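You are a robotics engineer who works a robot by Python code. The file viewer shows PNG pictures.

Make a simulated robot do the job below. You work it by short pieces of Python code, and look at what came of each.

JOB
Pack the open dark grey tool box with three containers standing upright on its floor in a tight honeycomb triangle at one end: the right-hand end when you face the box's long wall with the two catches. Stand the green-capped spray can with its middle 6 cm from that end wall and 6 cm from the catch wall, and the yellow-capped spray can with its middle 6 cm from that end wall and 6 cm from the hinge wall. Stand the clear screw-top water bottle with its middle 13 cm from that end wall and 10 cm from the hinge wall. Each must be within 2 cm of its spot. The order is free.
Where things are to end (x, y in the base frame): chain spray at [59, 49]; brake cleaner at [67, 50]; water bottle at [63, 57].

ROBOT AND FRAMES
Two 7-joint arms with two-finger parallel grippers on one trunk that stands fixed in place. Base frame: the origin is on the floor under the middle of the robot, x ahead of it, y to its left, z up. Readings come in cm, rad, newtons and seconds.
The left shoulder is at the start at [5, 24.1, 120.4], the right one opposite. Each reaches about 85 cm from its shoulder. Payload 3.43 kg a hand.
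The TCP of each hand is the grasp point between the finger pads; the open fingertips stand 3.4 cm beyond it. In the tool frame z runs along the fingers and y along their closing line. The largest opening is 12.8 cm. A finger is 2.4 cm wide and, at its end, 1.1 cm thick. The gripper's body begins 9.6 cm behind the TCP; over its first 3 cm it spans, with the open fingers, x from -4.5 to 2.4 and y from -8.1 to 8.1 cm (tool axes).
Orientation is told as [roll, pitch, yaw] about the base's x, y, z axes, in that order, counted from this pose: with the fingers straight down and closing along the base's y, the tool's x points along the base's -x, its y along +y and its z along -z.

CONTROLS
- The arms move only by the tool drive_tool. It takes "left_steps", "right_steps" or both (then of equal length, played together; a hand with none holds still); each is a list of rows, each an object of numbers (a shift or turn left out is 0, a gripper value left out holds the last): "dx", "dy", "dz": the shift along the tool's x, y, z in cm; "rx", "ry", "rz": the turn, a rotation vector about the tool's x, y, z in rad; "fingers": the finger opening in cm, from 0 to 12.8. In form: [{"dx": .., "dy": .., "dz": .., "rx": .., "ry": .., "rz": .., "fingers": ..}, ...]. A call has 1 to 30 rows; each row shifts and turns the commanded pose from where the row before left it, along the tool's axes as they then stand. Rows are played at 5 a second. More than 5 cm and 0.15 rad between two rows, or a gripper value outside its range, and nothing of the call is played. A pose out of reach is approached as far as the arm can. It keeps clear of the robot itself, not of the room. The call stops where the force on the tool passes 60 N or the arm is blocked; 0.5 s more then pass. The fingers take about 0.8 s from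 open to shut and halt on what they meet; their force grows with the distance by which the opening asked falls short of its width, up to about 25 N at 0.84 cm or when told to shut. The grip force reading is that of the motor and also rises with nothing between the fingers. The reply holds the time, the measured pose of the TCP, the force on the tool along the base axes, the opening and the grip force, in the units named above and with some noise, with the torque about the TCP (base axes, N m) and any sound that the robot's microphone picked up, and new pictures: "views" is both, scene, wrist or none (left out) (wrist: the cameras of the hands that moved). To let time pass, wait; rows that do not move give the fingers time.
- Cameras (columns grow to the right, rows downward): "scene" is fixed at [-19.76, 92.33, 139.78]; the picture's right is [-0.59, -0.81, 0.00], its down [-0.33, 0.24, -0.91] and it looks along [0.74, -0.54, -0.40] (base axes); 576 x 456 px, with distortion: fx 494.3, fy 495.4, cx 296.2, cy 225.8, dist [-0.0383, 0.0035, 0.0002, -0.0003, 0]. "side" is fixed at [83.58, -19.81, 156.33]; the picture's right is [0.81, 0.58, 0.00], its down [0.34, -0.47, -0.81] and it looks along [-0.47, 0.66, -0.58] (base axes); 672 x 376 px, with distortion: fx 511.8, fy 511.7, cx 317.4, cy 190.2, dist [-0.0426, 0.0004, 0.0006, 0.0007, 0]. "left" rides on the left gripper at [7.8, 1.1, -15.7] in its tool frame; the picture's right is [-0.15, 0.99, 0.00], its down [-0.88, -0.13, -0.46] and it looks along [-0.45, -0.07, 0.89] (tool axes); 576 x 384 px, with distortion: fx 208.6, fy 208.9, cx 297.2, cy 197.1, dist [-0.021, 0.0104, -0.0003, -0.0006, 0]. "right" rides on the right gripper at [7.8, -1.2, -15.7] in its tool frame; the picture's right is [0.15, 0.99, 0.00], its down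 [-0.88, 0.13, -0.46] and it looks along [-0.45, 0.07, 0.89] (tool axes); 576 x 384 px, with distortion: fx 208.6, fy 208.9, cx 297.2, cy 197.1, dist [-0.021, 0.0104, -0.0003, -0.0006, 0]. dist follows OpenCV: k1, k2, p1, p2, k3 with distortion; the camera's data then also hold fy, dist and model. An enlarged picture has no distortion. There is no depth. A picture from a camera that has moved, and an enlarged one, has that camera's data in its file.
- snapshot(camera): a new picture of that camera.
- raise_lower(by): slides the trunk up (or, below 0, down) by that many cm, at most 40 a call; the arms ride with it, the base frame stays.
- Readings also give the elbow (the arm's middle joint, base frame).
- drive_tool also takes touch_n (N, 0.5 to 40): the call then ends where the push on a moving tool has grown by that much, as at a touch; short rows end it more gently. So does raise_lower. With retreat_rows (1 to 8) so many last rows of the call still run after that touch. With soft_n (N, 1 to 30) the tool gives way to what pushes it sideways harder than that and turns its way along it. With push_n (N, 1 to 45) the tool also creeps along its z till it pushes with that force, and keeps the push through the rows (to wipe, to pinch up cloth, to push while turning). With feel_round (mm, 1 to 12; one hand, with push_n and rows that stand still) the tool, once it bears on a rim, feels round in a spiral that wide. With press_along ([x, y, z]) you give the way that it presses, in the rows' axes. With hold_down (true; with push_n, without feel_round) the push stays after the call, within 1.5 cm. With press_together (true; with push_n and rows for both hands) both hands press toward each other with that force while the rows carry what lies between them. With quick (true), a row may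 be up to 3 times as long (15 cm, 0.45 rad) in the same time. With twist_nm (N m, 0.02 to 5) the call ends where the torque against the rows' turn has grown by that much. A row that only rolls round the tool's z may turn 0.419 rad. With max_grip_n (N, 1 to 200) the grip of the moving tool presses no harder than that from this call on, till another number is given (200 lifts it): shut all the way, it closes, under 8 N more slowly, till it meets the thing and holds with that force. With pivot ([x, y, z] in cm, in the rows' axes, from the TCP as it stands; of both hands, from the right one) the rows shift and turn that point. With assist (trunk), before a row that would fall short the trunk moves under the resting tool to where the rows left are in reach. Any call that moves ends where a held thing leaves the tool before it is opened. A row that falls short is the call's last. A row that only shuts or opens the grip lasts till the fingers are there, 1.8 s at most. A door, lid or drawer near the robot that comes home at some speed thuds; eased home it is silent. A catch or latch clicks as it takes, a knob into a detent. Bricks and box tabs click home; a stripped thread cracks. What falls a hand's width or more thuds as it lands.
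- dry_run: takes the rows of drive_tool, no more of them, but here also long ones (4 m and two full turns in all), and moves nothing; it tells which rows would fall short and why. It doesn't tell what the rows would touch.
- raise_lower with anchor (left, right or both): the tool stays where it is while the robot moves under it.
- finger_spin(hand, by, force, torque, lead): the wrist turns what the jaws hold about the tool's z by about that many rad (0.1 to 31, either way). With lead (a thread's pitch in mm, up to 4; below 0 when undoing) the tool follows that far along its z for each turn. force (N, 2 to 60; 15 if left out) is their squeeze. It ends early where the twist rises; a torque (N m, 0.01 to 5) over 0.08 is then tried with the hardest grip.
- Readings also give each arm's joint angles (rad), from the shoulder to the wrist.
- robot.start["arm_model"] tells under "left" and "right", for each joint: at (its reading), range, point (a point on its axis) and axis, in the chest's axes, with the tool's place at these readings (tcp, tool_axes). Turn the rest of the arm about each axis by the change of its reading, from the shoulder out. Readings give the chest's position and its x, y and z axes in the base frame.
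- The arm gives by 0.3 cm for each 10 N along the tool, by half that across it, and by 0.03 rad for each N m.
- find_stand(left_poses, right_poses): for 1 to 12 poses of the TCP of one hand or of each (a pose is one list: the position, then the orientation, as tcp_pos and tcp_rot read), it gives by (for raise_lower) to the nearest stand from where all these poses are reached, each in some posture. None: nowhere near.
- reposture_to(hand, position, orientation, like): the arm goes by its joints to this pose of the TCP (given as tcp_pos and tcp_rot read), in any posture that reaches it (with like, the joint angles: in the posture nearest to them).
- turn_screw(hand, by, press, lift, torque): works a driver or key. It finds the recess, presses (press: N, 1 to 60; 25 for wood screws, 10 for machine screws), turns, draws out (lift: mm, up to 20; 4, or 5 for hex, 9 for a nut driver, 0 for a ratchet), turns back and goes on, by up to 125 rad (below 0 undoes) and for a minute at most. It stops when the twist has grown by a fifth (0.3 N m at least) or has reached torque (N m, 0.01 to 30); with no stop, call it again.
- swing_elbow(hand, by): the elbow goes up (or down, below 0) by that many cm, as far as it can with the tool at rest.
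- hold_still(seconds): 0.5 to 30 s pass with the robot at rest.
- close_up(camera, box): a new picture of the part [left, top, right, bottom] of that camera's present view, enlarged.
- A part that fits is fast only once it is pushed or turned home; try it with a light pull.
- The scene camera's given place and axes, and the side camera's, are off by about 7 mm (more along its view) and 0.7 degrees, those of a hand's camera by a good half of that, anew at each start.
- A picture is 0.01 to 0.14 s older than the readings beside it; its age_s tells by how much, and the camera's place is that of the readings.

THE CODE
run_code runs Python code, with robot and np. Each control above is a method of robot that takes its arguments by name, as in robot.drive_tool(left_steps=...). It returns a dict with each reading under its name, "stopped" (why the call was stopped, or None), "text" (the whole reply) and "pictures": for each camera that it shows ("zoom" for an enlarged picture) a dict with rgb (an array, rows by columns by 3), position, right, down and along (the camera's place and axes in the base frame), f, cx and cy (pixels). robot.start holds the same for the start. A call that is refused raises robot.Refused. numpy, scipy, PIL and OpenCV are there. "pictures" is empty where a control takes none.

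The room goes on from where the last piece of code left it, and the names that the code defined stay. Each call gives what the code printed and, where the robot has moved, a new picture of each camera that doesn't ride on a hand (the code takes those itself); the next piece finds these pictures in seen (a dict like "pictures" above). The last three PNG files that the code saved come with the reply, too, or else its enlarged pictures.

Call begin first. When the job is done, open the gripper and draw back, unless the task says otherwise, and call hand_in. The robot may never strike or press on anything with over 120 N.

Request:
begin()

```text
The code runs in /workdir/runs/start0.
clock: 0.0
left_tcp_pos: [19.53, 23.47, 124.39]
left_tcp_rot: [-0.001, 0.001, -0.001]
left_force: [0.1, 0.1, -0.1]
left_ft_torque: [-0.06, 0.02, 0.0]
left_finger_gap: 12.81
left_grasp_force: 0.0
left_joint angles: [0.208, 2.271, 0.754, 2.206, -0.422, 1.731, -2.18]
left_elbow: [2.13, 46.94, 141.35]
right_tcp_pos: [37.13, 4.08, 115.37]
right_tcp_rot: [0.001, -0.002, 0.0]
right_force: [0.1, 0.3, 0.0]
right_ft_torque: [0.0, 0.0, 0.01]
right_finger_gap: 12.83
right_grasp_force: 0.1
right_joint angles: [2.073, 0.103, -1.545, 1.543, -1.072, 1.655, -1.676]
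right_elbow: [32.08, -25.34, 135.63]
trunk travel left (down, up): [-37.5, 2.6]
chest position: [0.06, 0.01, 120.42]
chest axes: [[1.0, 0.0004, 0.0], [-0.0004, 1.0, 0.0], [0.0, 0.0, 1.0]]
at 0 s; pictures: scene, side
```

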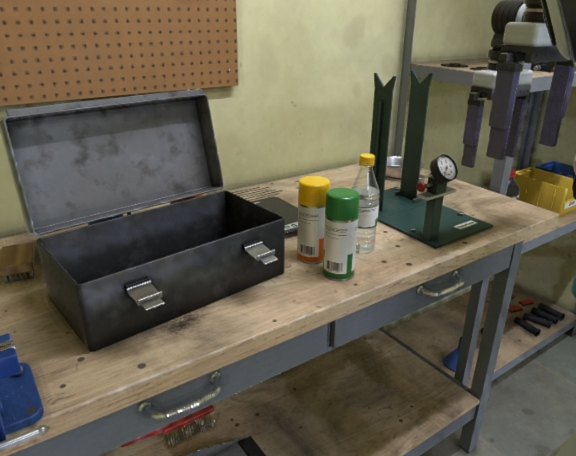

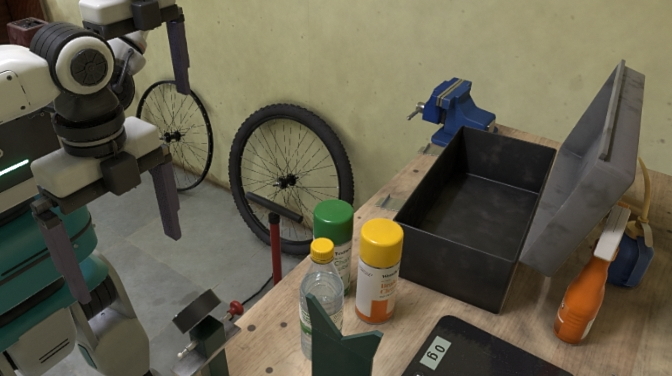

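```python
import cv2, json
from PIL import Image
print(robot.start.keys())
print(robot.start['arm_model'])
for k,v in robot.start['pictures'].items():
    print(k,{a:b for a,b in v.items() if a!='rgb'})
def save(p,name,scale=1):
    im=Image.fromarray(p['rgb'])
    if scale!=1: im=im.resize((int(im.width*scale),int(im.height*scale)),Image.LANCZOS)
    im.save(name)
r=robot.close_up(camera='scene',box=[270,130,410,300]); z1=r['pictures']['zoom']; save(z1,'z1.png'); print({a:b for a,b in z1.items() if a!='rgb'}, z1['rgb'].shape)
r=robot.close_up(camera='side',box=[270,180,430,376]); z2=r['pictures']['zoom']; save(z2,'z2.png'); print({a:b for a,b in z2.items() if a!='rgb'}, z2['rgb'].shape)
r=robot.snapshot(camera='left'); pl=r['pictures']['left']; 
r=robot.snapshot(camera='right'); pr=r['pictures']['right'];
Image.fromarray(np.vstack([pl['rgb'],pr['rgb']])).save('h.png')
print({a:b for a,b in pl.items() if a!='rgb'})
```

```text
dict_keys(['stopped', 'text', 'clock', 'left_tcp_pos', 'left_tcp_rot', 'left_force', 'left_ft_torque', 'left_finger_gap', 'left_grasp_force', 'left_joint angles', 'left_elbow', 'right_tcp_pos', 'right_tcp_rot', 'right_force', 'right_ft_torque', 'right_finger_gap', 'right_grasp_force', 'right_joint angles', 'right_elbow', 'trunk travel left (down, up)', 'chest position', 'chest axes', 'pictures', 'arm_model'])
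{'left': {'at': [0.20822, 2.26998, 0.75468, 2.20557, -0.4215, 1.73224, -2.18044], 'range': [[-1.15192, 2.96706], [-0.40143, 2.56563], [-2.56563, 2.56563], [0.03491, 2.51327], [-2.86234, 2.86234], [-2.00713, 2.00713], [-3.00197, 3.00197]], 'point': [[5.0, 17.67, 0.0], [5.0, 24.11, 0.0], [3.76, 31.23, 5.86], [2.08, 46.96, 20.85], [8.01, 39.9, 24.19], [19.55, 23.4, 27.48], [19.55, 23.4, 21.98]], 'axis': [[0.0, -1.0, 0.0], [0.9784, 0.0, 0.2068], [0.1331, -0.7654, -0.6297], [0.7855, 0.4689, -0.4038], [-0.5655, 0.8089, -0.1609], [0.8196, 0.573, 0.0], [-0.0001, 0.0002, 1.0]], 'slides': [False, False, False, False, False, False, False], 'tcp': [19.55, 23.4, 3.88], 'tool_axes': [[-1.0, -0.0005, -0.0001], [-0.0005, 1.0, -0.0002], [0.0001, -0.0002, -1.0]]}, 'right': {'at': [2.07397, 0.1035, -1.54531, 1.542, -1.07181, 1.6551, -1.67482], 'range': [[-1.15192, 2.96706], [-0.40143, 2.56563], [-2.56563, 2.56563], [0.03491, 2.51327], [-2.86234, 2.86234], [-2.00713, 2.00713], [-3.00197, 3.00197]], 'point': [[5.0, -17.68, 0.0], [5.0, -24.12, 0.0], [13.1, -25.08, 4.46], [32.17, -25.33, 15.01], [34.9, -16.08, 16.79], [37.0, 4.13, 18.54], [37.01, 4.14, 13.04]], 'axis': [[0.0, -1.0, 0.0], [0.4822, 0.0, -0.8761], [0.8714, -0.1034, 0.4796], [-0.4843, -0.0254, 0.8745], [0.1032, 0.9909, 0.086], [-0.9946, 0.1036, -0.0006], [0.0008, 0.0017, -1.0]], 'slides': [False, False, False, False, False, False, False], 'tcp': [37.02, 4.17, -5.06], 'tool_axes': [[-1.0, -0.0002, -0.0008], [-0.0002, 1.0, 0.0017], [0.0008, 0.0017, -1.0]]}}
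scene {'position': array([-19.76,  92.33, 139.78]), 'right': array([-0.5878, -0.809 ,  0.    ]), 'down': array([-0.3272,  0.2377, -0.9146]), 'along': array([ 0.7399, -0.5375, -0.4044]), 'f': 494.3, 'cx': 296.2, 'cy': 225.8, 'fy': 495.4, 'dist': array([-0.0383,  0.0035,  0.0002, -0.0003,  0.    ]), 'model': 'radial', 'age_s': 0.07}
right {'position': array([ 29.16,   2.86, 130.95]), 'right': array([-0.1466,  0.9892,  0.0015]), 'down': array([0.88  , 0.1297, 0.4569]), 'along': array([ 0.4517,  0.0684, -0.8895]), 'f': 208.6, 'cx': 297.2, 'cy': 197.1, 'fy': 208.9, 'dist': array([-0.021 ,  0.0104, -0.0003, -0.0006,  0.    ]), 'model': 'radial', 'age_s': 0.024}
left {'position': array([ 11.79,  24.44, 139.94]), 'right': array([ 0.1461,  0.9892, -0.0017]), 'down': array([ 0.8808, -0.1294,  0.4554]), 'along': array([ 0.4503, -0.068 , -0.8903]), 'f': 208.6, 'cx': 297.2, 'cy': 197.1, 'fy': 208.9, 'dist': array([-0.021 ,  0.0104, -0.0003, -0.0006,  0.    ]), 'model': 'radial', 'age_s': 0.039}
side {'position': array([ 83.58, -19.81, 156.33]), 'right': array([0.8115, 0.5843, 0.    ]), 'down': array([ 0.3411, -0.4738, -0.8119]), 'along': array([-0.4744,  0.6589, -0.5839]), 'f': 511.8, 'cx': 317.4, 'cy': 190.2, 'fy': 511.7, 'dist': array([-0.0426,  0.0004,  0.0006,  0.0007,  0.    ]), 'model': 'radial', 'age_s': 0.056}
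{'position': array([-19.76,  92.33, 139.78]), 'right': array([-0.5878, -0.809 ,  0.    ]), 'down': array([-0.3272,  0.2377, -0.9146]), 'along': array([ 0.7399, -0.5375, -0.4044]), 'f': 1319.8, 'cx': 170.5, 'cy': 256.0, 'age_s': 0.07} (454, 576, 3)
{'position': array([ 83.58, -19.81, 156.33]), 'right': array([0.8115, 0.5843, 0.    ]), 'down': array([ 0.3411, -0.4738, -0.8119]), 'along': array([-0.4744,  0.6589, -0.5839]), 'f': 979.4, 'cx': 273.2, 'cy': 19.5, 'age_s': 0.056} (378, 672, 3)
{'position': array([ 11.79,  24.44, 139.94]), 'right': array([ 0.1461,  0.9892, -0.0017]), 'down': array([ 0.8808, -0.1294,  0.4554]), 'along': array([ 0.4503, -0.068 , -0.8903]), 'f': 208.6, 'cx': 297.2, 'cy': 197.1, 'fy': 208.9, 'dist': array([-0.021 ,  0.0104, -0.0003, -0.0006,  0.    ]), 'model': 'radial', 'age_s': 0.039}
at 0 s; pictures: z1.png, z2.png, h.png
```

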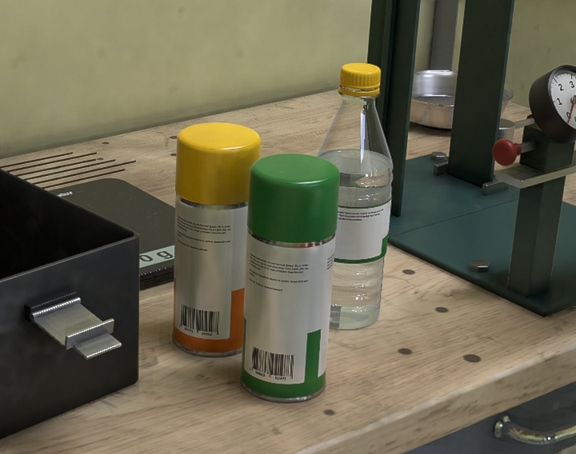

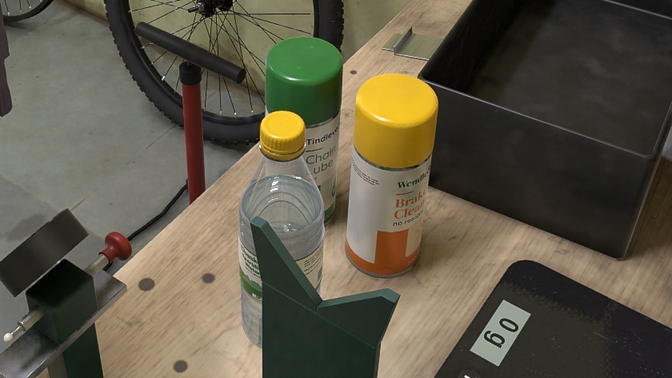

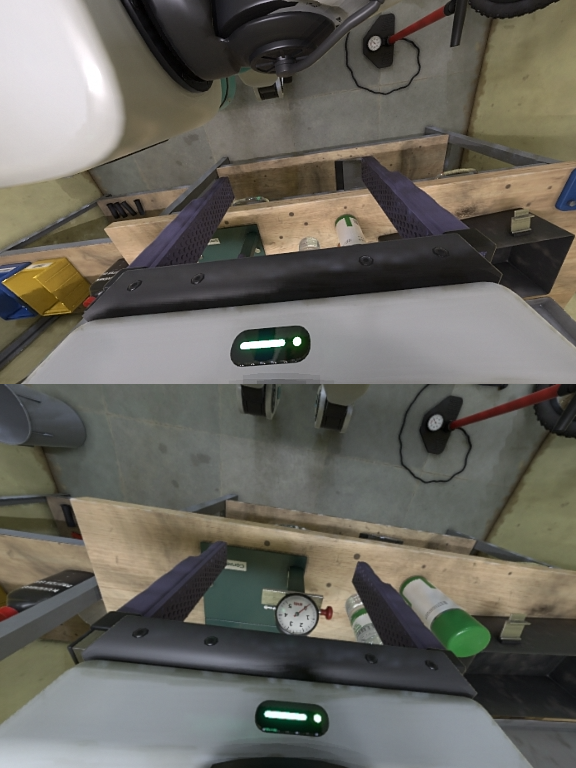

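```python
from scipy.spatial.transform import Rotation as Rot
from scipy.optimize import least_squares
def Kof(p): return np.array([[p['f'],0,p['cx']],[0,p.get('fy',p['f']),p['cy']],[0,0,1.]])
def Rof(p): return np.array([p['right'],p['down'],p['along']],float)
def ray(p,u,v):
    d=np.array(p.get('dist',np.zeros(5)),float)
    x=cv2.undistortPoints(np.array([[[u,v]]],float),Kof(p),d)[0,0]
    r=Rof(p).T@np.array([x[0],x[1],1.]); return np.array(p['position'],float), r/np.linalg.norm(r)
def proj(p,P):
    P=np.atleast_2d(np.array(P,float)); Q=(P-np.array(p['position']))@Rof(p).T
    d=np.array(p.get('dist',np.zeros(5)),float)
    return cv2.projectPoints(Q,np.zeros(3),np.zeros(3),Kof(p),d)[0][:,0]
def tri(*obs):
    A=np.zeros((3,3));b=np.zeros(3);rs=[]
    for p,u,v in obs:
        o,d=ray(p,u,v);M=np.eye(3)-np.outer(d,d);A+=M;b+=M@o;rs.append((o,M))
    X=np.linalg.solve(A,b); return X.round(2),[round(float(np.linalg.norm(M@(X-o))),2) for o,M in rs]
def onz(p,u,v,z):
    o,d=ray(p,u,v);return (o+d*(z-o[2])/d[2]).round(2)
S=robot.start['pictures']['scene'];D=robot.start['pictures']['side']
print('green',tri((z1,295,168),(z2,304,60)))
print('yellow',tri((z1,219,136),(z2,396,96)))
print('bottle',tri((z1,361,68),(z2,282,124)))
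r=robot.close_up(camera='scene',box=[0,70,300,370]); z3=r['pictures']['zoom']; save(z3,'z3.png',1.6)
r=robot.close_up(camera='side',box=[370,40,672,330]); z4=r['pictures']['zoom']; save(z4,'z4.png',1.6)
save(D,'side.png',2)
```

```text
green (array([ 48.47,  32.27, 106.93]), [0.59, 0.59])
yellow (array([ 57.03,  32.49, 107.13]), [0.52, 0.52])
bottle (array([ 54.15,  20.86, 111.23]), [0.74, 0.74])
at 0 s; pictures: z3.png, z4.png, side.png
```

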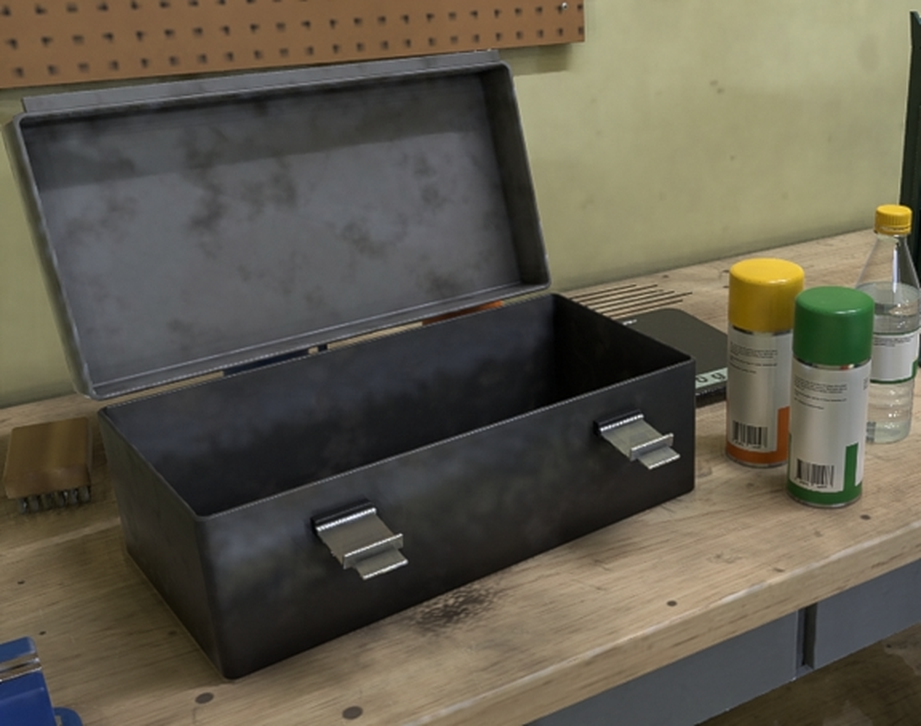

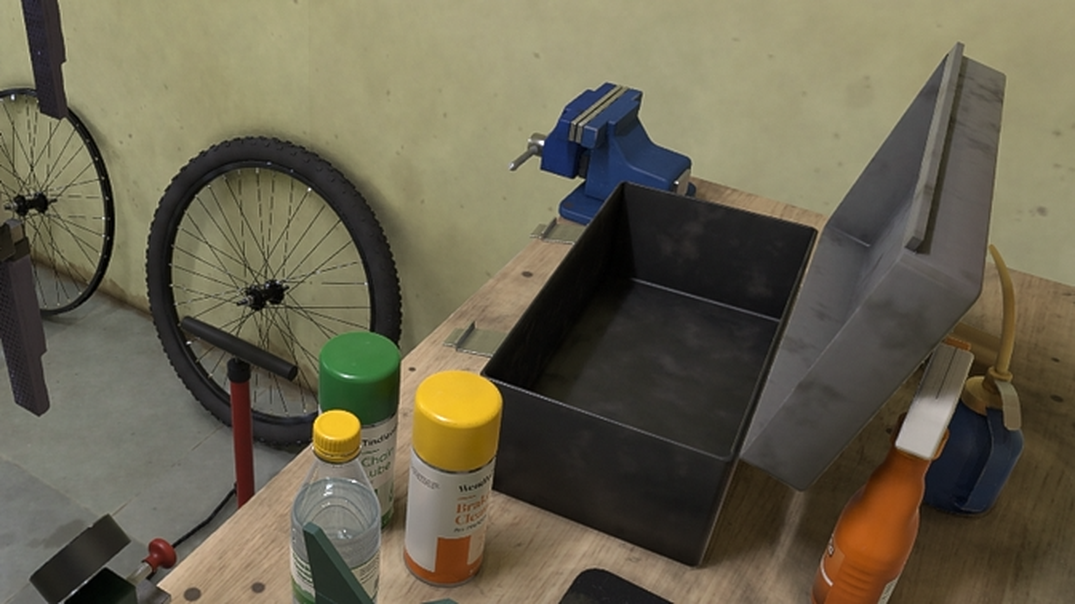

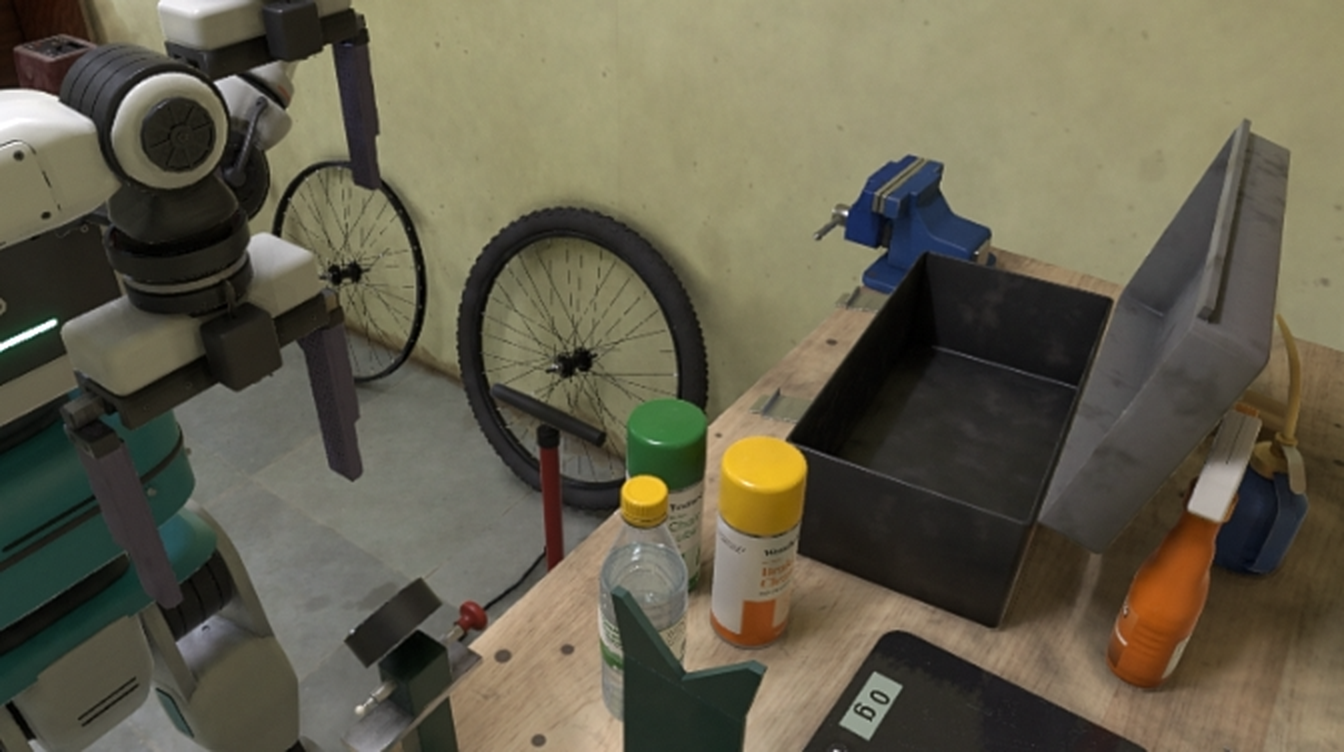

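```python
s=1.6
C={'front right':((695,360),(481,374)),'back right':((553,293),(733,461)),'front left':((202,519),(623,181)),'back left':((98,411),(817,228))}
for k,(a,b) in C.items(): print(k,tri((z3,a[0]/s,a[1]/s),(z4,b[0]/s,b[1]/s)))
print('lid right top',tri((z3,497/s,52/s),(z4,912/s,249/s)))
print('lid left top',tri((z3,23/s,98/s),(z4,960/s,43/s)))
for z in (88,89,90,91):
    print(z,onz(z3,694/s,491/s,z),onz(z3,230/s,679/s,z),onz(z4,699/s,567/s,z))
print('stand prongs', tri((S,376,72),(D,309,293)), tri((S,395,76),(D,382,333)))
print(robot.find_stand(left_poses=[[59,49,106,0,0,0],[67,50,106,0,0,0],[63,57,110,0,0,0],[48,32,106,0,0,0],[59,49,122,0,0,0],[67,50,122,0,0,0],[63,57,126,0,0,0]]))
```

```text
front right (array([ 54.54,  41.73, 101.83]), [0.38, 0.38])
back right (array([ 75.03,  43.59, 102.07]), [0.16, 0.16])
front left (array([ 51.01,  81.06, 101.75]), [0.18, 0.18])
back left (array([ 71.02,  83.25, 101.94]), [0.39, 0.39])
lid right top (array([ 81.25,  44.15, 123.16]), [0.38, 0.38])
lid left top (array([ 77.48,  82.63, 123.46]), [0.7, 0.7])
88 [56.35 40.33 88.  ] [53.49 81.09 88.  ] [74.75 45.93 88.  ]
89 [54.88 41.33 89.  ] [52.08 81.31 89.  ] [74.88 44.97 89.  ]
90 [53.41 42.34 90.  ] [50.67 81.53 90.  ] [75.01 44.   90.  ]
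91 [51.94 43.34 91.  ] [49.25 81.74 91.  ] [75.14 43.04 91.  ]
stand prongs (array([ 67.19,   3.98, 125.62]), [1.3, 1.3]) (array([ 70.7 ,   0.42, 125.17]), [3.48, 3.48])
{'stopped': None, 'text': 'by: None', 'by': None, 'pictures': {}}
at 0 s; pictures: scene, side
```

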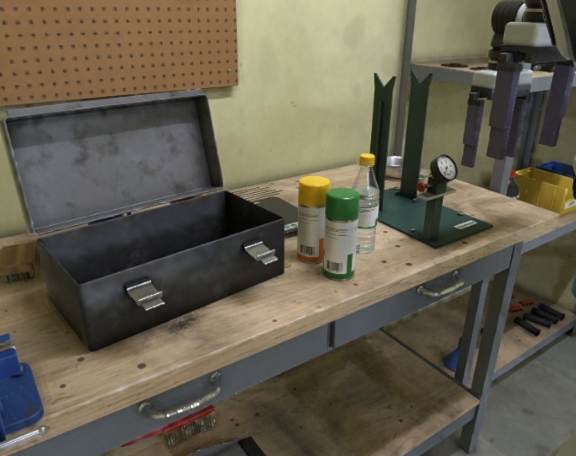

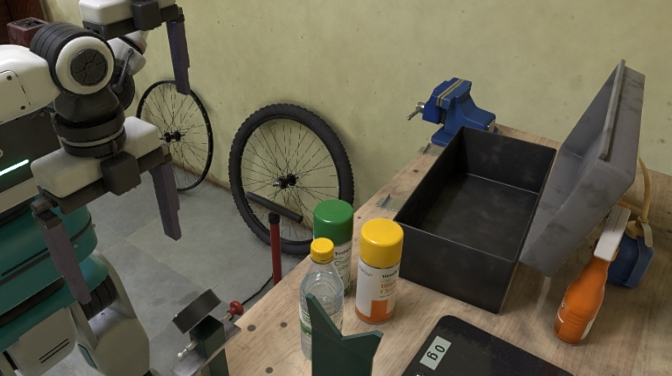

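```python
R0=np.diag([-1.,1,-1])
def Rrpy(rpy): return Rot.from_euler('xyz',rpy).as_matrix()@R0
def rpyR(R): return Rot.from_matrix(R@R0.T).as_euler('xyz')
def Rtool(tilt,yaw,flip=False):
    # tilt deg forward from straight down, heading yaw deg
    R=Rot.from_euler('z',yaw,degrees=True).as_matrix()@Rot.from_euler('y',-tilt,degrees=True).as_matrix()@R0
    if flip: R=R@np.diag([-1.,-1,1])
    return R
AM=robot.start['arm_model']
def fk(hand,q,chest=np.array([0.06,0.01,120.42])):
    m=AM[hand];R=np.eye(3);t=np.zeros(3);pts=[]
    for i in range(7):
        a=np.array(m['axis'][i]);a=a/np.linalg.norm(a);p=np.array(m['point'][i])
        pts.append(R@p+t+chest)
        Ri=Rot.from_rotvec(a*(q[i]-m['at'][i])).as_matrix()
        t=R@(p-Ri@p)+t;R=R@Ri
    return R@np.array(m['tcp'])+t+chest, R@np.array(m['tool_axes']).T, np.array(pts)
def ik(hand,P,R,q0,chest=np.array([0.06,0.01,120.42])):
    rg=np.array(AM[hand]['range'])
    def f(q):
        p,r,_=fk(hand,q,chest);return np.r_[p-P,30*Rot.from_matrix(r@R.T).as_rotvec(),0.05*(q-q0)]
    s=least_squares(f,np.clip(q0,rg[:,0]+.03,rg[:,1]-.03),bounds=(rg[:,0]+.02,rg[:,1]-.02))
    return s.x,np.linalg.norm(s.fun[:6])
q0=np.array(AM['left']['at'])
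for tilt in (20,30,40,50):
  for yaw in (5,25):
    out=[]
    for P in ([67.4,49.7,102],[67.4,49.7,118],[63,57,109],[63,57,125]):
        R=Rtool(tilt,yaw); w=np.array(P)-23.6*R[:,2]
        out.append(round(np.linalg.norm(w-np.array([5,24.1,120.4])),1))
    print(tilt,yaw,out)
p,r,pts=fk('left',np.array([1.57,0,0,0.25,0,0,0]));print(p,pts)
for e in (0.035,0.1,0.2,0.3,0.5,0.7):
    p,r,pts=fk('left',np.array([1.57,0,0,e,0,0,0]));print(e,np.linalg.norm(pts[5]-pts[1]))
for tilt in (20,25,30,35,40,45):
    o=list(rpyR(Rtool(tilt,5.5)))
    print(tilt,[robot.find_stand(left_poses=[P+o])['by'] for P in ([67.4,49.7,102],[67.4,49.7,118],[63,57,109],[63,57,125])])
```

```text
20 5 [np.float64(59.9), np.float64(63.0), np.float64(60.4), np.float64(65.2)]
20 25 [np.float64(59.5), np.float64(62.6), np.float64(59.6), np.float64(64.5)]
30 5 [np.float64(56.3), np.float64(59.1), np.float64(56.9), np.float64(61.5)]
30 25 [np.float64(55.7), np.float64(58.5), np.float64(55.7), np.float64(60.4)]
40 5 [np.float64(53.2), np.float64(55.4), np.float64(53.7), np.float64(57.9)]
40 25 [np.float64(52.3), np.float64(54.6), np.float64(52.0), np.float64(56.3)]
50 5 [np.float64(50.6), np.float64(52.1), np.float64(50.9), np.float64(54.5)]
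50 25 [np.float64(49.5), np.float64(51.0), np.float64(48.8), np.float64(52.5)]
[ 88.50755996  24.12728346 133.68180648] [[  5.06        17.68       120.42      ]
 [  5.06        24.12       120.42      ]
 [ 14.36438238  24.12198492 120.41196383]
 [ 36.06755515  24.12021408 122.39380358]
 [ 45.86409124  24.12197815 122.83195591]
 [ 65.63698879  24.12050958 127.85970096]
 [ 70.96666073  24.12110665 129.21786023]]
0.035 61.070603673781534
0.1 61.13344801807094
0.2 61.10408660593309
0.3 60.922037775153115
0.5 60.10208026395138
0.7 58.681775147309594
20 [None, None, None, None]
25 [0.0, None, None, None]
30 [0.0, None, 0.0, None]
35 [0.0, 0.0, 0.0, None]
40 [0.0, 0.0, 0.0, 0.0]
45 [0.0, 0.0, 0.0, 0.0]
at 0 s; pictures: scene, side
```

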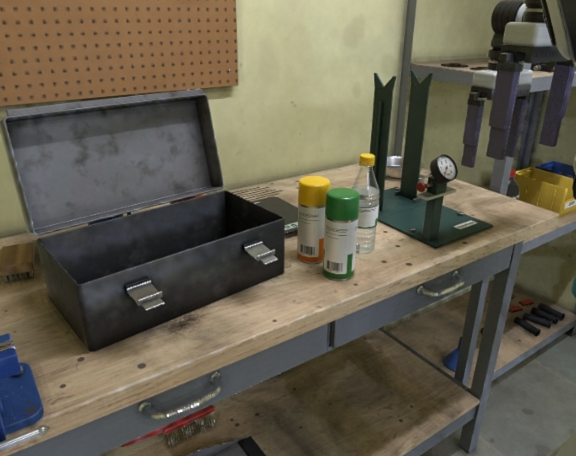

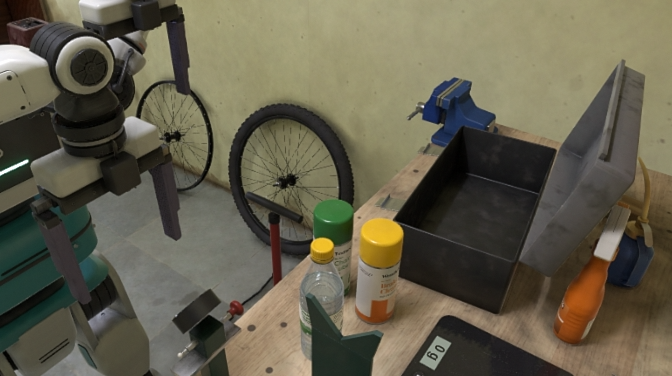

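```python
last=dict(robot.start)
def upd(r):
    for k,v in r.items():
        if k not in('pictures',): last[k]=v
    return r
def pose(hand='left'):
    return np.array(last[hand+'_tcp_pos'],float),Rrpy(last[hand+'_tcp_rot'])
def rows_to(p0,r0,wps,step=2.5,astep=0.09):
    rows=[]
    for (P,R) in wps:
        P=np.array(P,float); R=r0 if R is None else R
        rv=Rot.from_matrix(r0.T@R).as_rotvec()
        n=int(max(1,np.ceil(np.linalg.norm(P-p0)/step),np.ceil(np.linalg.norm(rv)/astep)))
        dR=Rot.from_rotvec(rv/n).as_matrix(); rc=r0.copy()
        for i in range(n):
            d=rc.T@((P-p0)/n)
            rows.append(dict(dx=float(d[0]),dy=float(d[1]),dz=float(d[2]),rx=float(rv[0]/n),ry=float(rv[1]/n),rz=float(rv[2]/n)))
            rc=rc@dR
        p0,r0=P,R
    return rows
def rep(hand='left'):
    print('t',last['clock'],'stop',last['stopped'],'pos',last[hand+'_tcp_pos'],'rpy',np.degrees(last[hand+'_tcp_rot']).round(1),'F',last[hand+'_force'],'T',last[hand+'_ft_torque'],'gap',last[hand+'_finger_gap'],'gf',last[hand+'_grasp_force'],'elb',last[hand+'_elbow'],'q',last[hand+'_joint angles'],'chest',last.get('chest position'))
def dry(wps,hand='left',step=4,astep=0.14):
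    p,r=pose(hand); rows=rows_to(p,r,wps,step,astep)
    print(len(rows),robot.dry_run(**{hand+'_steps':rows})['text'])
def go(wps,hand='left',step=2.5,astep=0.09,fingers=None,**kw):
    p,r=pose(hand); rows=rows_to(p,r,wps,step,astep)
    if fingers is not None: rows[0]['fingers']=fingers
    for i in range(0,len(rows),30):
        res=upd(robot.drive_tool(**{hand+'_steps':rows[i:i+30]},**kw))
        if res['stopped']: break
    rep(hand); return res
def snap(c):
    return robot.snapshot(camera=c)['pictures'][c]
def zoom(c,box):
    return robot.close_up(camera=c,box=box)['pictures']['zoom']
dry([([30,-18,118],None)],'right')
res=go([([30,-18,118],None)],'right'); print(res['text'])
dry([([40,33,124],Rtool(0,0)),([48,36,124],Rtool(0,5))])
```

```text
6 every row is in reach
t 2.5 stop None pos [29.84, -18.09, 118.0] rpy [ 0.1 -0.2  0.1] F [-0.3, 0.5, -0.8] T [-0.02, 0.01, 0.03] gap 12.83 gf 0.2 elb [23.26, -45.8, 132.56] q [2.138, 0.846, -1.414, 2.124, -0.925, 1.834, -1.744] chest [0.08, 0.04, 120.39]
clock: 2.5
left_tcp_pos: [19.55, 23.49, 124.38]
left_tcp_rot: [-0.003, 0.001, -0.001]
left_force: [0.3, 0.0, -0.9]
left_ft_torque: [0.0, 0.04, 0.02]
left_finger_gap: 12.81
left_grasp_force: 0.0
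left_joint angles: [0.209, 2.271, 0.754, 2.204, -0.421, 1.733, -2.18]
left_elbow: [2.13, 46.94, 141.35]
right_tcp_pos: [29.84, -18.09, 118.0]
right_tcp_rot: [0.002, -0.004, 0.002]
right_force: [-0.3, 0.5, -0.8]
right_ft_torque: [-0.02, 0.01, 0.03]
right_finger_gap: 12.83
right_grasp_force: 0.2
right_joint angles: [2.138, 0.846, -1.414, 2.124, -0.925, 1.834, -1.744]
right_elbow: [23.26, -45.8, 132.56]
right joints allow a turn about the tool's z of: [5.236, -1.396]
trunk travel left (down, up): [-37.5, 2.6]
chest position: [0.08, 0.04, 120.39]
chest axes: [[1.0, 0.0, -0.0002], [0.0, 1.0, -0.0003], [0.0002, 0.0003, 1.0]]
9 every row is in reach
at 3 s; pictures: scene, side
```

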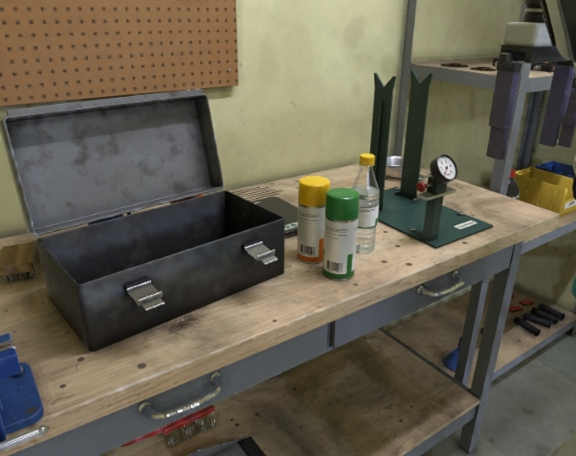

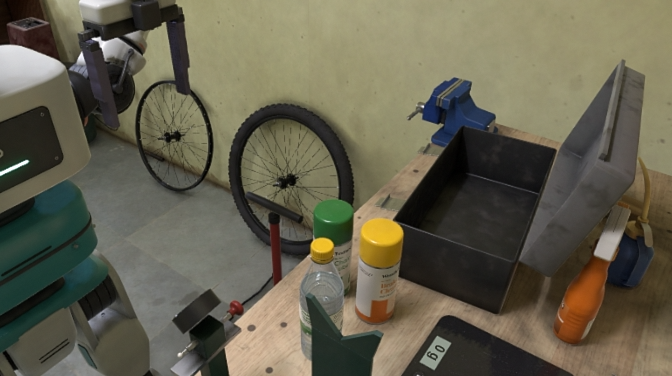

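```python
go([([40,33,124],Rtool(5,0)),([50,32,122],Rtool(10,0))],step=3.5)
H1=snap('left'); save(H1,'h1.png',2)
S1=snap('scene');D1=snap('side')
dry([([58,52,122],Rtool(20,5))])
```

```text
t 5.0 stop None pos [49.86, 31.91, 121.92] rpy [  0.3 -10.   -0.1] F [-1.0, -0.2, 0.0] T [0.01, -0.03, -0.01] gap 12.81 gf 0.1 elb [18.7, 44.01, 139.66] q [-0.559, 2.4, 0.824, 1.447, -0.986, 1.553, -2.676] chest [0.06, 0.01, 120.39]
6 left hand would fall short: row 6 (row 6: joint 7 at its end (1 is at the shoulder); short by 3.7 cm and 0.035 rad; another posture of the arm reaches the last pose; with assist the robot looks for a place from which the rows are in reach)
at 5 s; pictures: scene, side, h1.png
```

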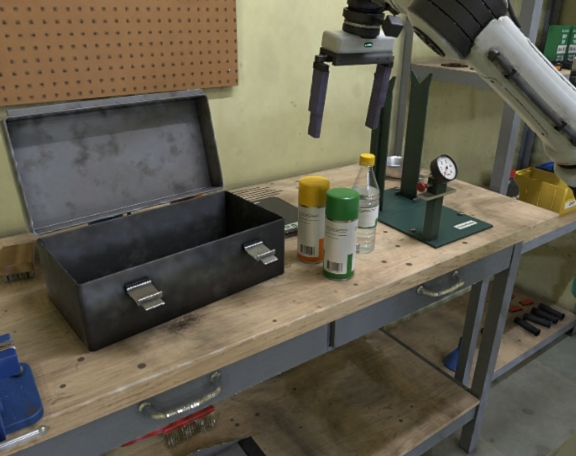

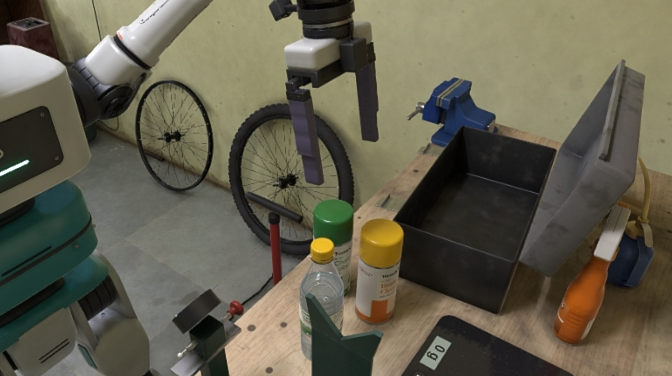

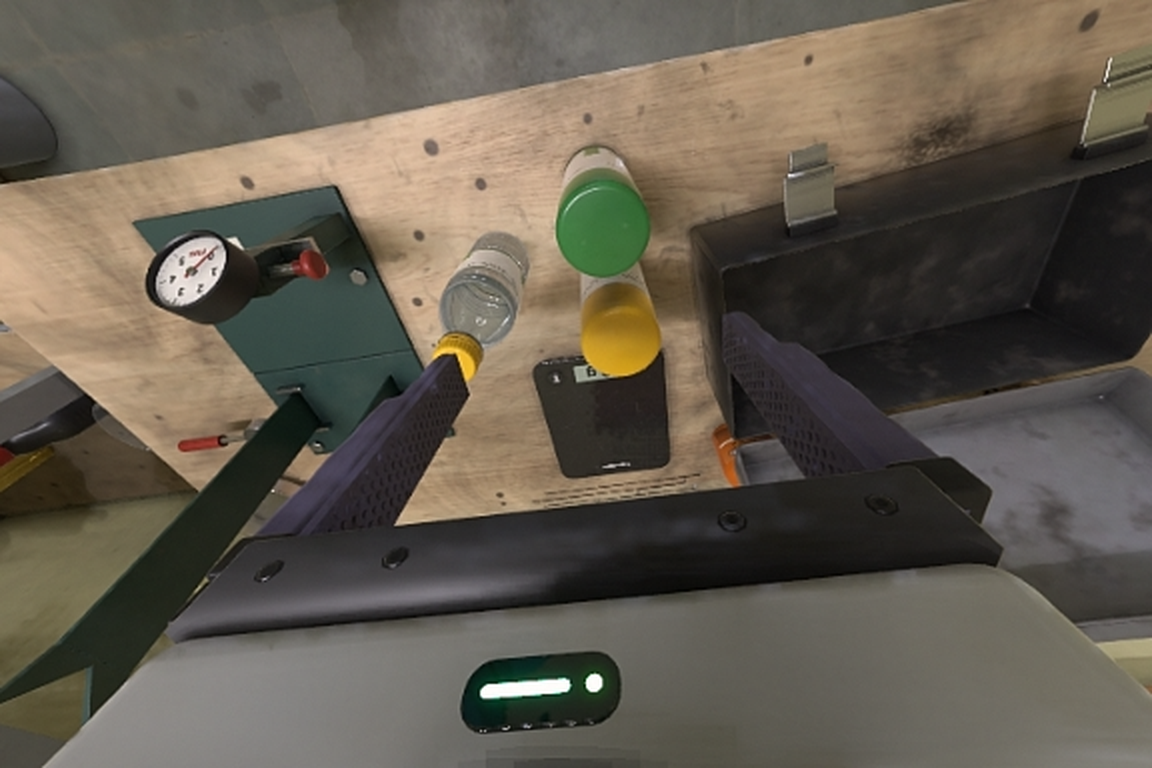

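```python
print('green',onz(H1,603/2,228/2,107),'yellow',onz(H1,621/2,339/2,107.1),'bottle',onz(H1,457/2,360/2,111.2))
print('box FR',onz(H1,721/2,269/2,101.9),'BR',onz(H1,736/2,438/2,101.9),'BL',onz(H1,1135/2,357/2,101.9), 'FR bottom',onz(H1,691/2,229/2,90))
rng=np.random.default_rng(0)
for P,R in (([48,32,103],Rtool(35,0)),([66.5,49.7,102.5],Rtool(35,5.5)),([66.5,49.7,118],Rtool(35,5.5))):
    print(P)
    sols=[]
    for i in range(25):
        rg=np.array(AM['left']['range']);qq=rng.uniform(rg[:,0],rg[:,1])
        q,e=ik('left',np.array(P),R,qq)
        if e<0.1: sols.append((fk('left',q)[2][3].round(0),q.round(2)))
    for e,q in sorted(sols,key=lambda a:-a[0][2]): print('  ',e,q)
```

```text
green [ 47.5   33.14 107.  ] yellow [ 56.09  33.41 107.1 ] bottle [ 53.55  21.86 111.2 ]
box FR [ 53.72  42.61 101.9 ] BR [ 73.81  45.   101.9 ] BL [ 69.49  84.66 101.9 ] FR bottom [53.71 42.61 90.  ]
[48, 32, 103]
   [ 16.  42. 143.] [-0.35  2.51  0.03  2.23  1.22 -0.39  1.41]
   [ 14.  53. 128.] [-0.72  1.9   0.69  2.23 -1.95  1.01 -2.08]
   [ 14.  53. 126.] [-0.85  1.86  0.84  2.23 -1.96  1.07 -2.1 ]
   [ 14.  54. 123.] [ 1.97  1.33 -1.93  2.23 -1.99  1.16 -2.15]
   [ 14.  54. 120.] [ 1.42  1.34 -1.33  2.23 -2.03  1.28 -2.21]
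   [ 14.  54. 116.] [ 1.04  1.29 -0.91  2.23 -2.06  1.38 -2.26]
   [ 16.  51. 108.] [ 0.6   1.05 -0.35  2.23  0.95 -1.63  0.73]
   [ 17.  48. 104.] [ 0.52  0.89 -0.19  2.23  0.86 -1.77  0.62]
   [18. 43. 99.] [ 0.48  0.64 -0.03  2.23  0.69 -1.95  0.42]
   [19. 41. 98.] [ 0.48  0.58  0.    2.23  0.64 -1.99  0.37]
   [19. 41. 98.] [ 0.48  0.58  0.    2.23  0.64 -1.99  0.37]
[66.5, 49.7, 102.5]
   [ 27.  41. 135.] [-0.92  2.55  0.06  1.12 -0.3   0.47  2.89]
   [ 27.  41. 135.] [-0.92  2.55  0.06  1.12 -0.3   0.47  2.89]
   [ 26.  42. 134.] [-0.92  2.5   0.14  1.12 -0.45  0.49  2.98]
   [ 26.  42. 134.] [-0.92  2.5   0.14  1.12 -0.45  0.49  2.98]
   [ 34.  27. 132.] [1.98 0.05 2.25 1.12 1.43 0.83 2.03]
   [ 34.  27. 132.] [1.99 0.06 2.27 1.12 1.42 0.82 2.03]
   [ 34.  28. 132.] [ 2.    0.07  2.3   1.12 -1.76 -0.8  -1.1 ]
   [ 34.  27. 131.] [1.96 0.04 2.22 1.12 1.47 0.85 2.03]
   [ 35.  25. 129.] [ 1.86 -0.02  2.03  1.12  1.66  0.97  2.03]
   [ 24.  48. 128.] [-1.13  2.21  0.83  1.12  1.86 -0.75  0.21]
   [ 23.  48. 127.] [ 1.96  0.95 -2.21  1.12  1.78 -0.79  0.23]
   [ 36.  24. 125.] [ 1.74 -0.07  1.81  1.12 -1.29 -1.1  -1.09]
   [ 23.  49. 124.] [ 1.81  1.   -1.94  1.12 -1.52  0.88 -2.9 ]
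   [ 23.  49. 123.] [ 1.72  1.01 -1.78  1.12  1.54 -0.94  0.24]
   [ 36.  24. 122.] [ 1.63 -0.08  1.63  1.12  2.01  1.21  2.1 ]
   [ 23.  49. 121.] [ 1.63  1.02 -1.63  1.12  1.46 -0.99  0.24]
   [ 23.  49. 119.] [ 1.45  1.01 -1.31  1.12  1.32 -1.08  0.22]
   [ 29.  38. 107.] [ 0.98  0.46  0.16  1.12 -2.84  1.58  2.89]
   [ 29.  39. 107.] [ 0.98  0.49  0.1   1.12 -2.78  1.56  2.93]
   [ 28.  40. 107.] [ 0.97  0.55  0.01  1.12 -2.69  1.54  2.98]
[66.5, 49.7, 118]
   [ 28.  32. 140.] [ 2.33  0.21  2.55  0.93 -2.48 -0.91 -0.66]
   [ 24.  41. 138.] [-0.73  2.55  0.2   0.93  2.65 -0.88 -0.14]
   [ 23.  44. 135.] [-0.82  2.39  0.6   0.93  2.21 -0.99  0.02]
   [ 33.  26. 133.] [ 2.   -0.    1.77  0.93  1.56  1.27  2.28]
   [ 24.  46. 131.] [ 2.15  0.86 -2.08  0.93  1.84 -1.14  0.1 ]
   [ 35.  27. 127.] [1.75 0.02 1.24 0.93 2.08 1.52 2.35]
   [ 36.  29. 122.] [1.58 0.11 0.85 0.93 2.48 1.67 2.48]
   [ 29.  44. 120.] [ 1.49  0.75 -0.59  0.93  0.86 -1.61 -0.  ]
   [ 35.  32. 120.] [ 1.49  0.21  0.59  0.93 -0.38 -1.74 -0.54]
   [ 30.  43. 119.] [ 1.45  0.69 -0.41  0.93  0.71 -1.66 -0.06]
   [ 35.  33. 119.] [1.47 0.24 0.52 0.93 2.84 1.75 2.63]
   [ 33.  37. 118.] [ 1.41  0.41  0.18  0.93  0.1  -1.77 -0.32]
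   [ 31.  40. 118.] [ 1.4   0.56 -0.11  0.93  0.42 -1.74 -0.18]
   [ 33.  36. 118.] [ 1.41  0.4   0.21  0.93  0.07 -1.77 -0.34]
   [ 31.  41. 118.] [ 1.41  0.57 -0.15  0.93 -2.69  1.73  2.98]
   [ 32.  39. 118.] [ 1.4   0.5   0.    0.93  0.3  -1.76 -0.23]
   [ 31.  41. 118.] [ 1.41  0.6  -0.21  0.93  0.52 -1.71 -0.13]
at 5 s; pictures: none, as the robot has not moved
```

```python
go([([42,36,129],Rtool(25,0))],step=3.5)
Rg=Rtool(35,0)
q,e=ik('left',np.array([44,36,124.]),Rg,np.array([1.5,1.2,-1.4,2.0,1.2,-1.3,0.5]));print(q.round(2),e,fk('left',q)[2][3])
qa=np.array(last['left_joint angles'])
for t in np.linspace(0,1,9):
    p,r,pts=fk('left',qa+(q-qa)*t);print(p.round(0),pts[3].round(0),pts[5].round(0))
```

```text
t 6.4 stop None pos [42.06, 35.95, 128.9] rpy [ -0.2 -25.3   0.2] F [-0.8, 0.5, -0.7] T [0.02, 0.02, 0.03] gap 12.81 gf 0.0 elb [9.11, 49.92, 136.63] q [-0.159, 2.103, 0.808, 1.758, -1.119, 1.616, -2.588] chest [0.09, -0.02, 120.39]
[ 1.9   1.29 -1.11  2.    1.58 -1.78  0.7 ] 9.32391106340635e-05 [ 14.56866265  53.39469514 124.65528412]
[ 42.  36. 129.] [  9.  50. 137.] [ 32.  36. 150.]
[ 43.  30. 134.] [  5.  52. 134.] [ 29.  41. 149.]
[ 43.  28. 145.] [  3.  53. 131.] [ 27.  45. 148.]
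[ 43.  34. 154.] [  3.  54. 127.] [ 26.  48. 145.]
[ 44.  43. 157.] [  4.  55. 124.] [ 26.  48. 143.]
[ 48.  50. 152.] [  6.  55. 122.] [ 27.  47. 141.]
[ 52.  49. 142.] [  9.  55. 121.] [ 29.  45. 141.]
[ 51.  42. 132.] [ 12.  54. 122.] [ 30.  41. 142.]
[ 44.  36. 124.] [ 15.  53. 125.] [ 30.  36. 143.]
at 6 s; pictures: scene, side
```

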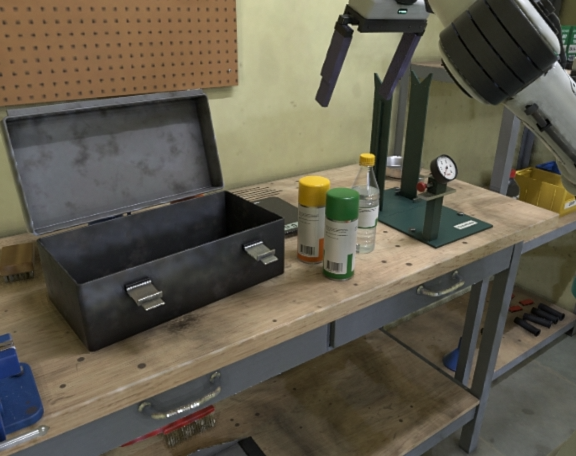

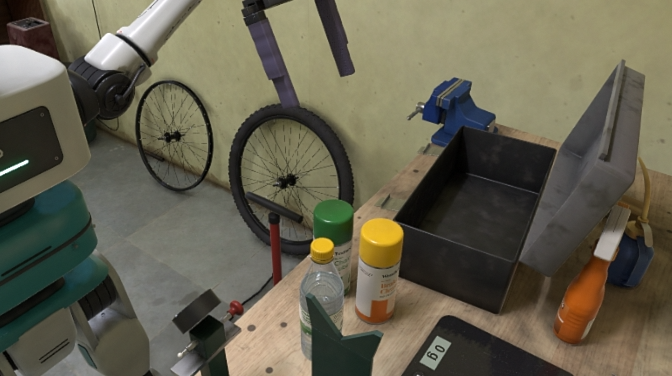

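```python
try:
    r=upd(robot.reposture_to(hand='left',position=[44,36,124],orientation=[float(a) for a in rpyR(Rg)],like=[float(a) for a in q]))
    rep()
except robot.Refused as ex: print('refused',ex)
```

```text
t 12.8 stop None pos [43.99, 36.08, 124.05] rpy [  0.2 -34.8  -0.3] F [-0.4, 0.1, -0.3] T [-0.03, -0.04, 0.0] gap 12.81 gf 0.0 elb [14.13, 53.18, 125.34] q [1.983, 1.295, -1.203, 2.0, 1.597, -1.756, 0.695] chest [0.07, 0.01, 120.46]
at 13 s; pictures: scene, side
```

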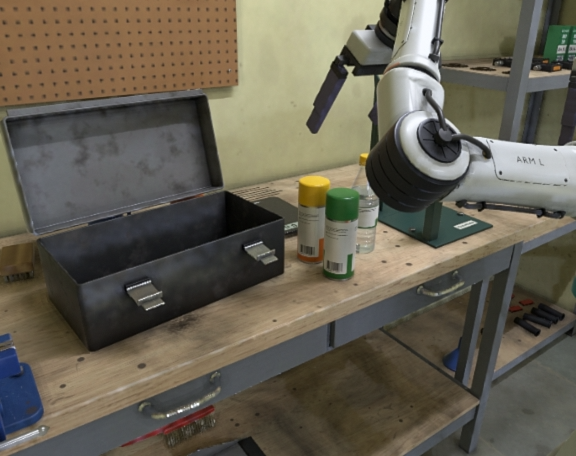

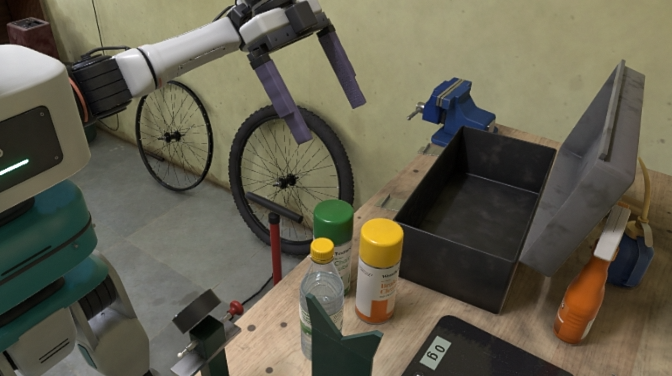

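```python
dry([([56,54,118],Rtool(20,5))])
go([([56,54,118],Rtool(20,5))],step=3)
H2=snap('left'); save(H2,'h2.png',2)
H2z=zoom('left',[120,40,400,260]); save(H2z,'h2z.png',2)
```

```text
6 every row is in reach
t 14.9 stop None pos [55.88, 54.06, 117.85] rpy [ -0.4 -20.2   5.3] F [-0.1, 0.6, 0.8] T [0.01, 0.0, 0.02] gap 12.81 gf 0.0 elb [21.22, 50.02, 126.22] q [1.892, 1.049, -1.377, 1.007, 1.443, -1.702, 0.035] chest [-0.06, -0.0, 120.42]
at 15 s; pictures: scene, side, h2.png, h2z.png
```

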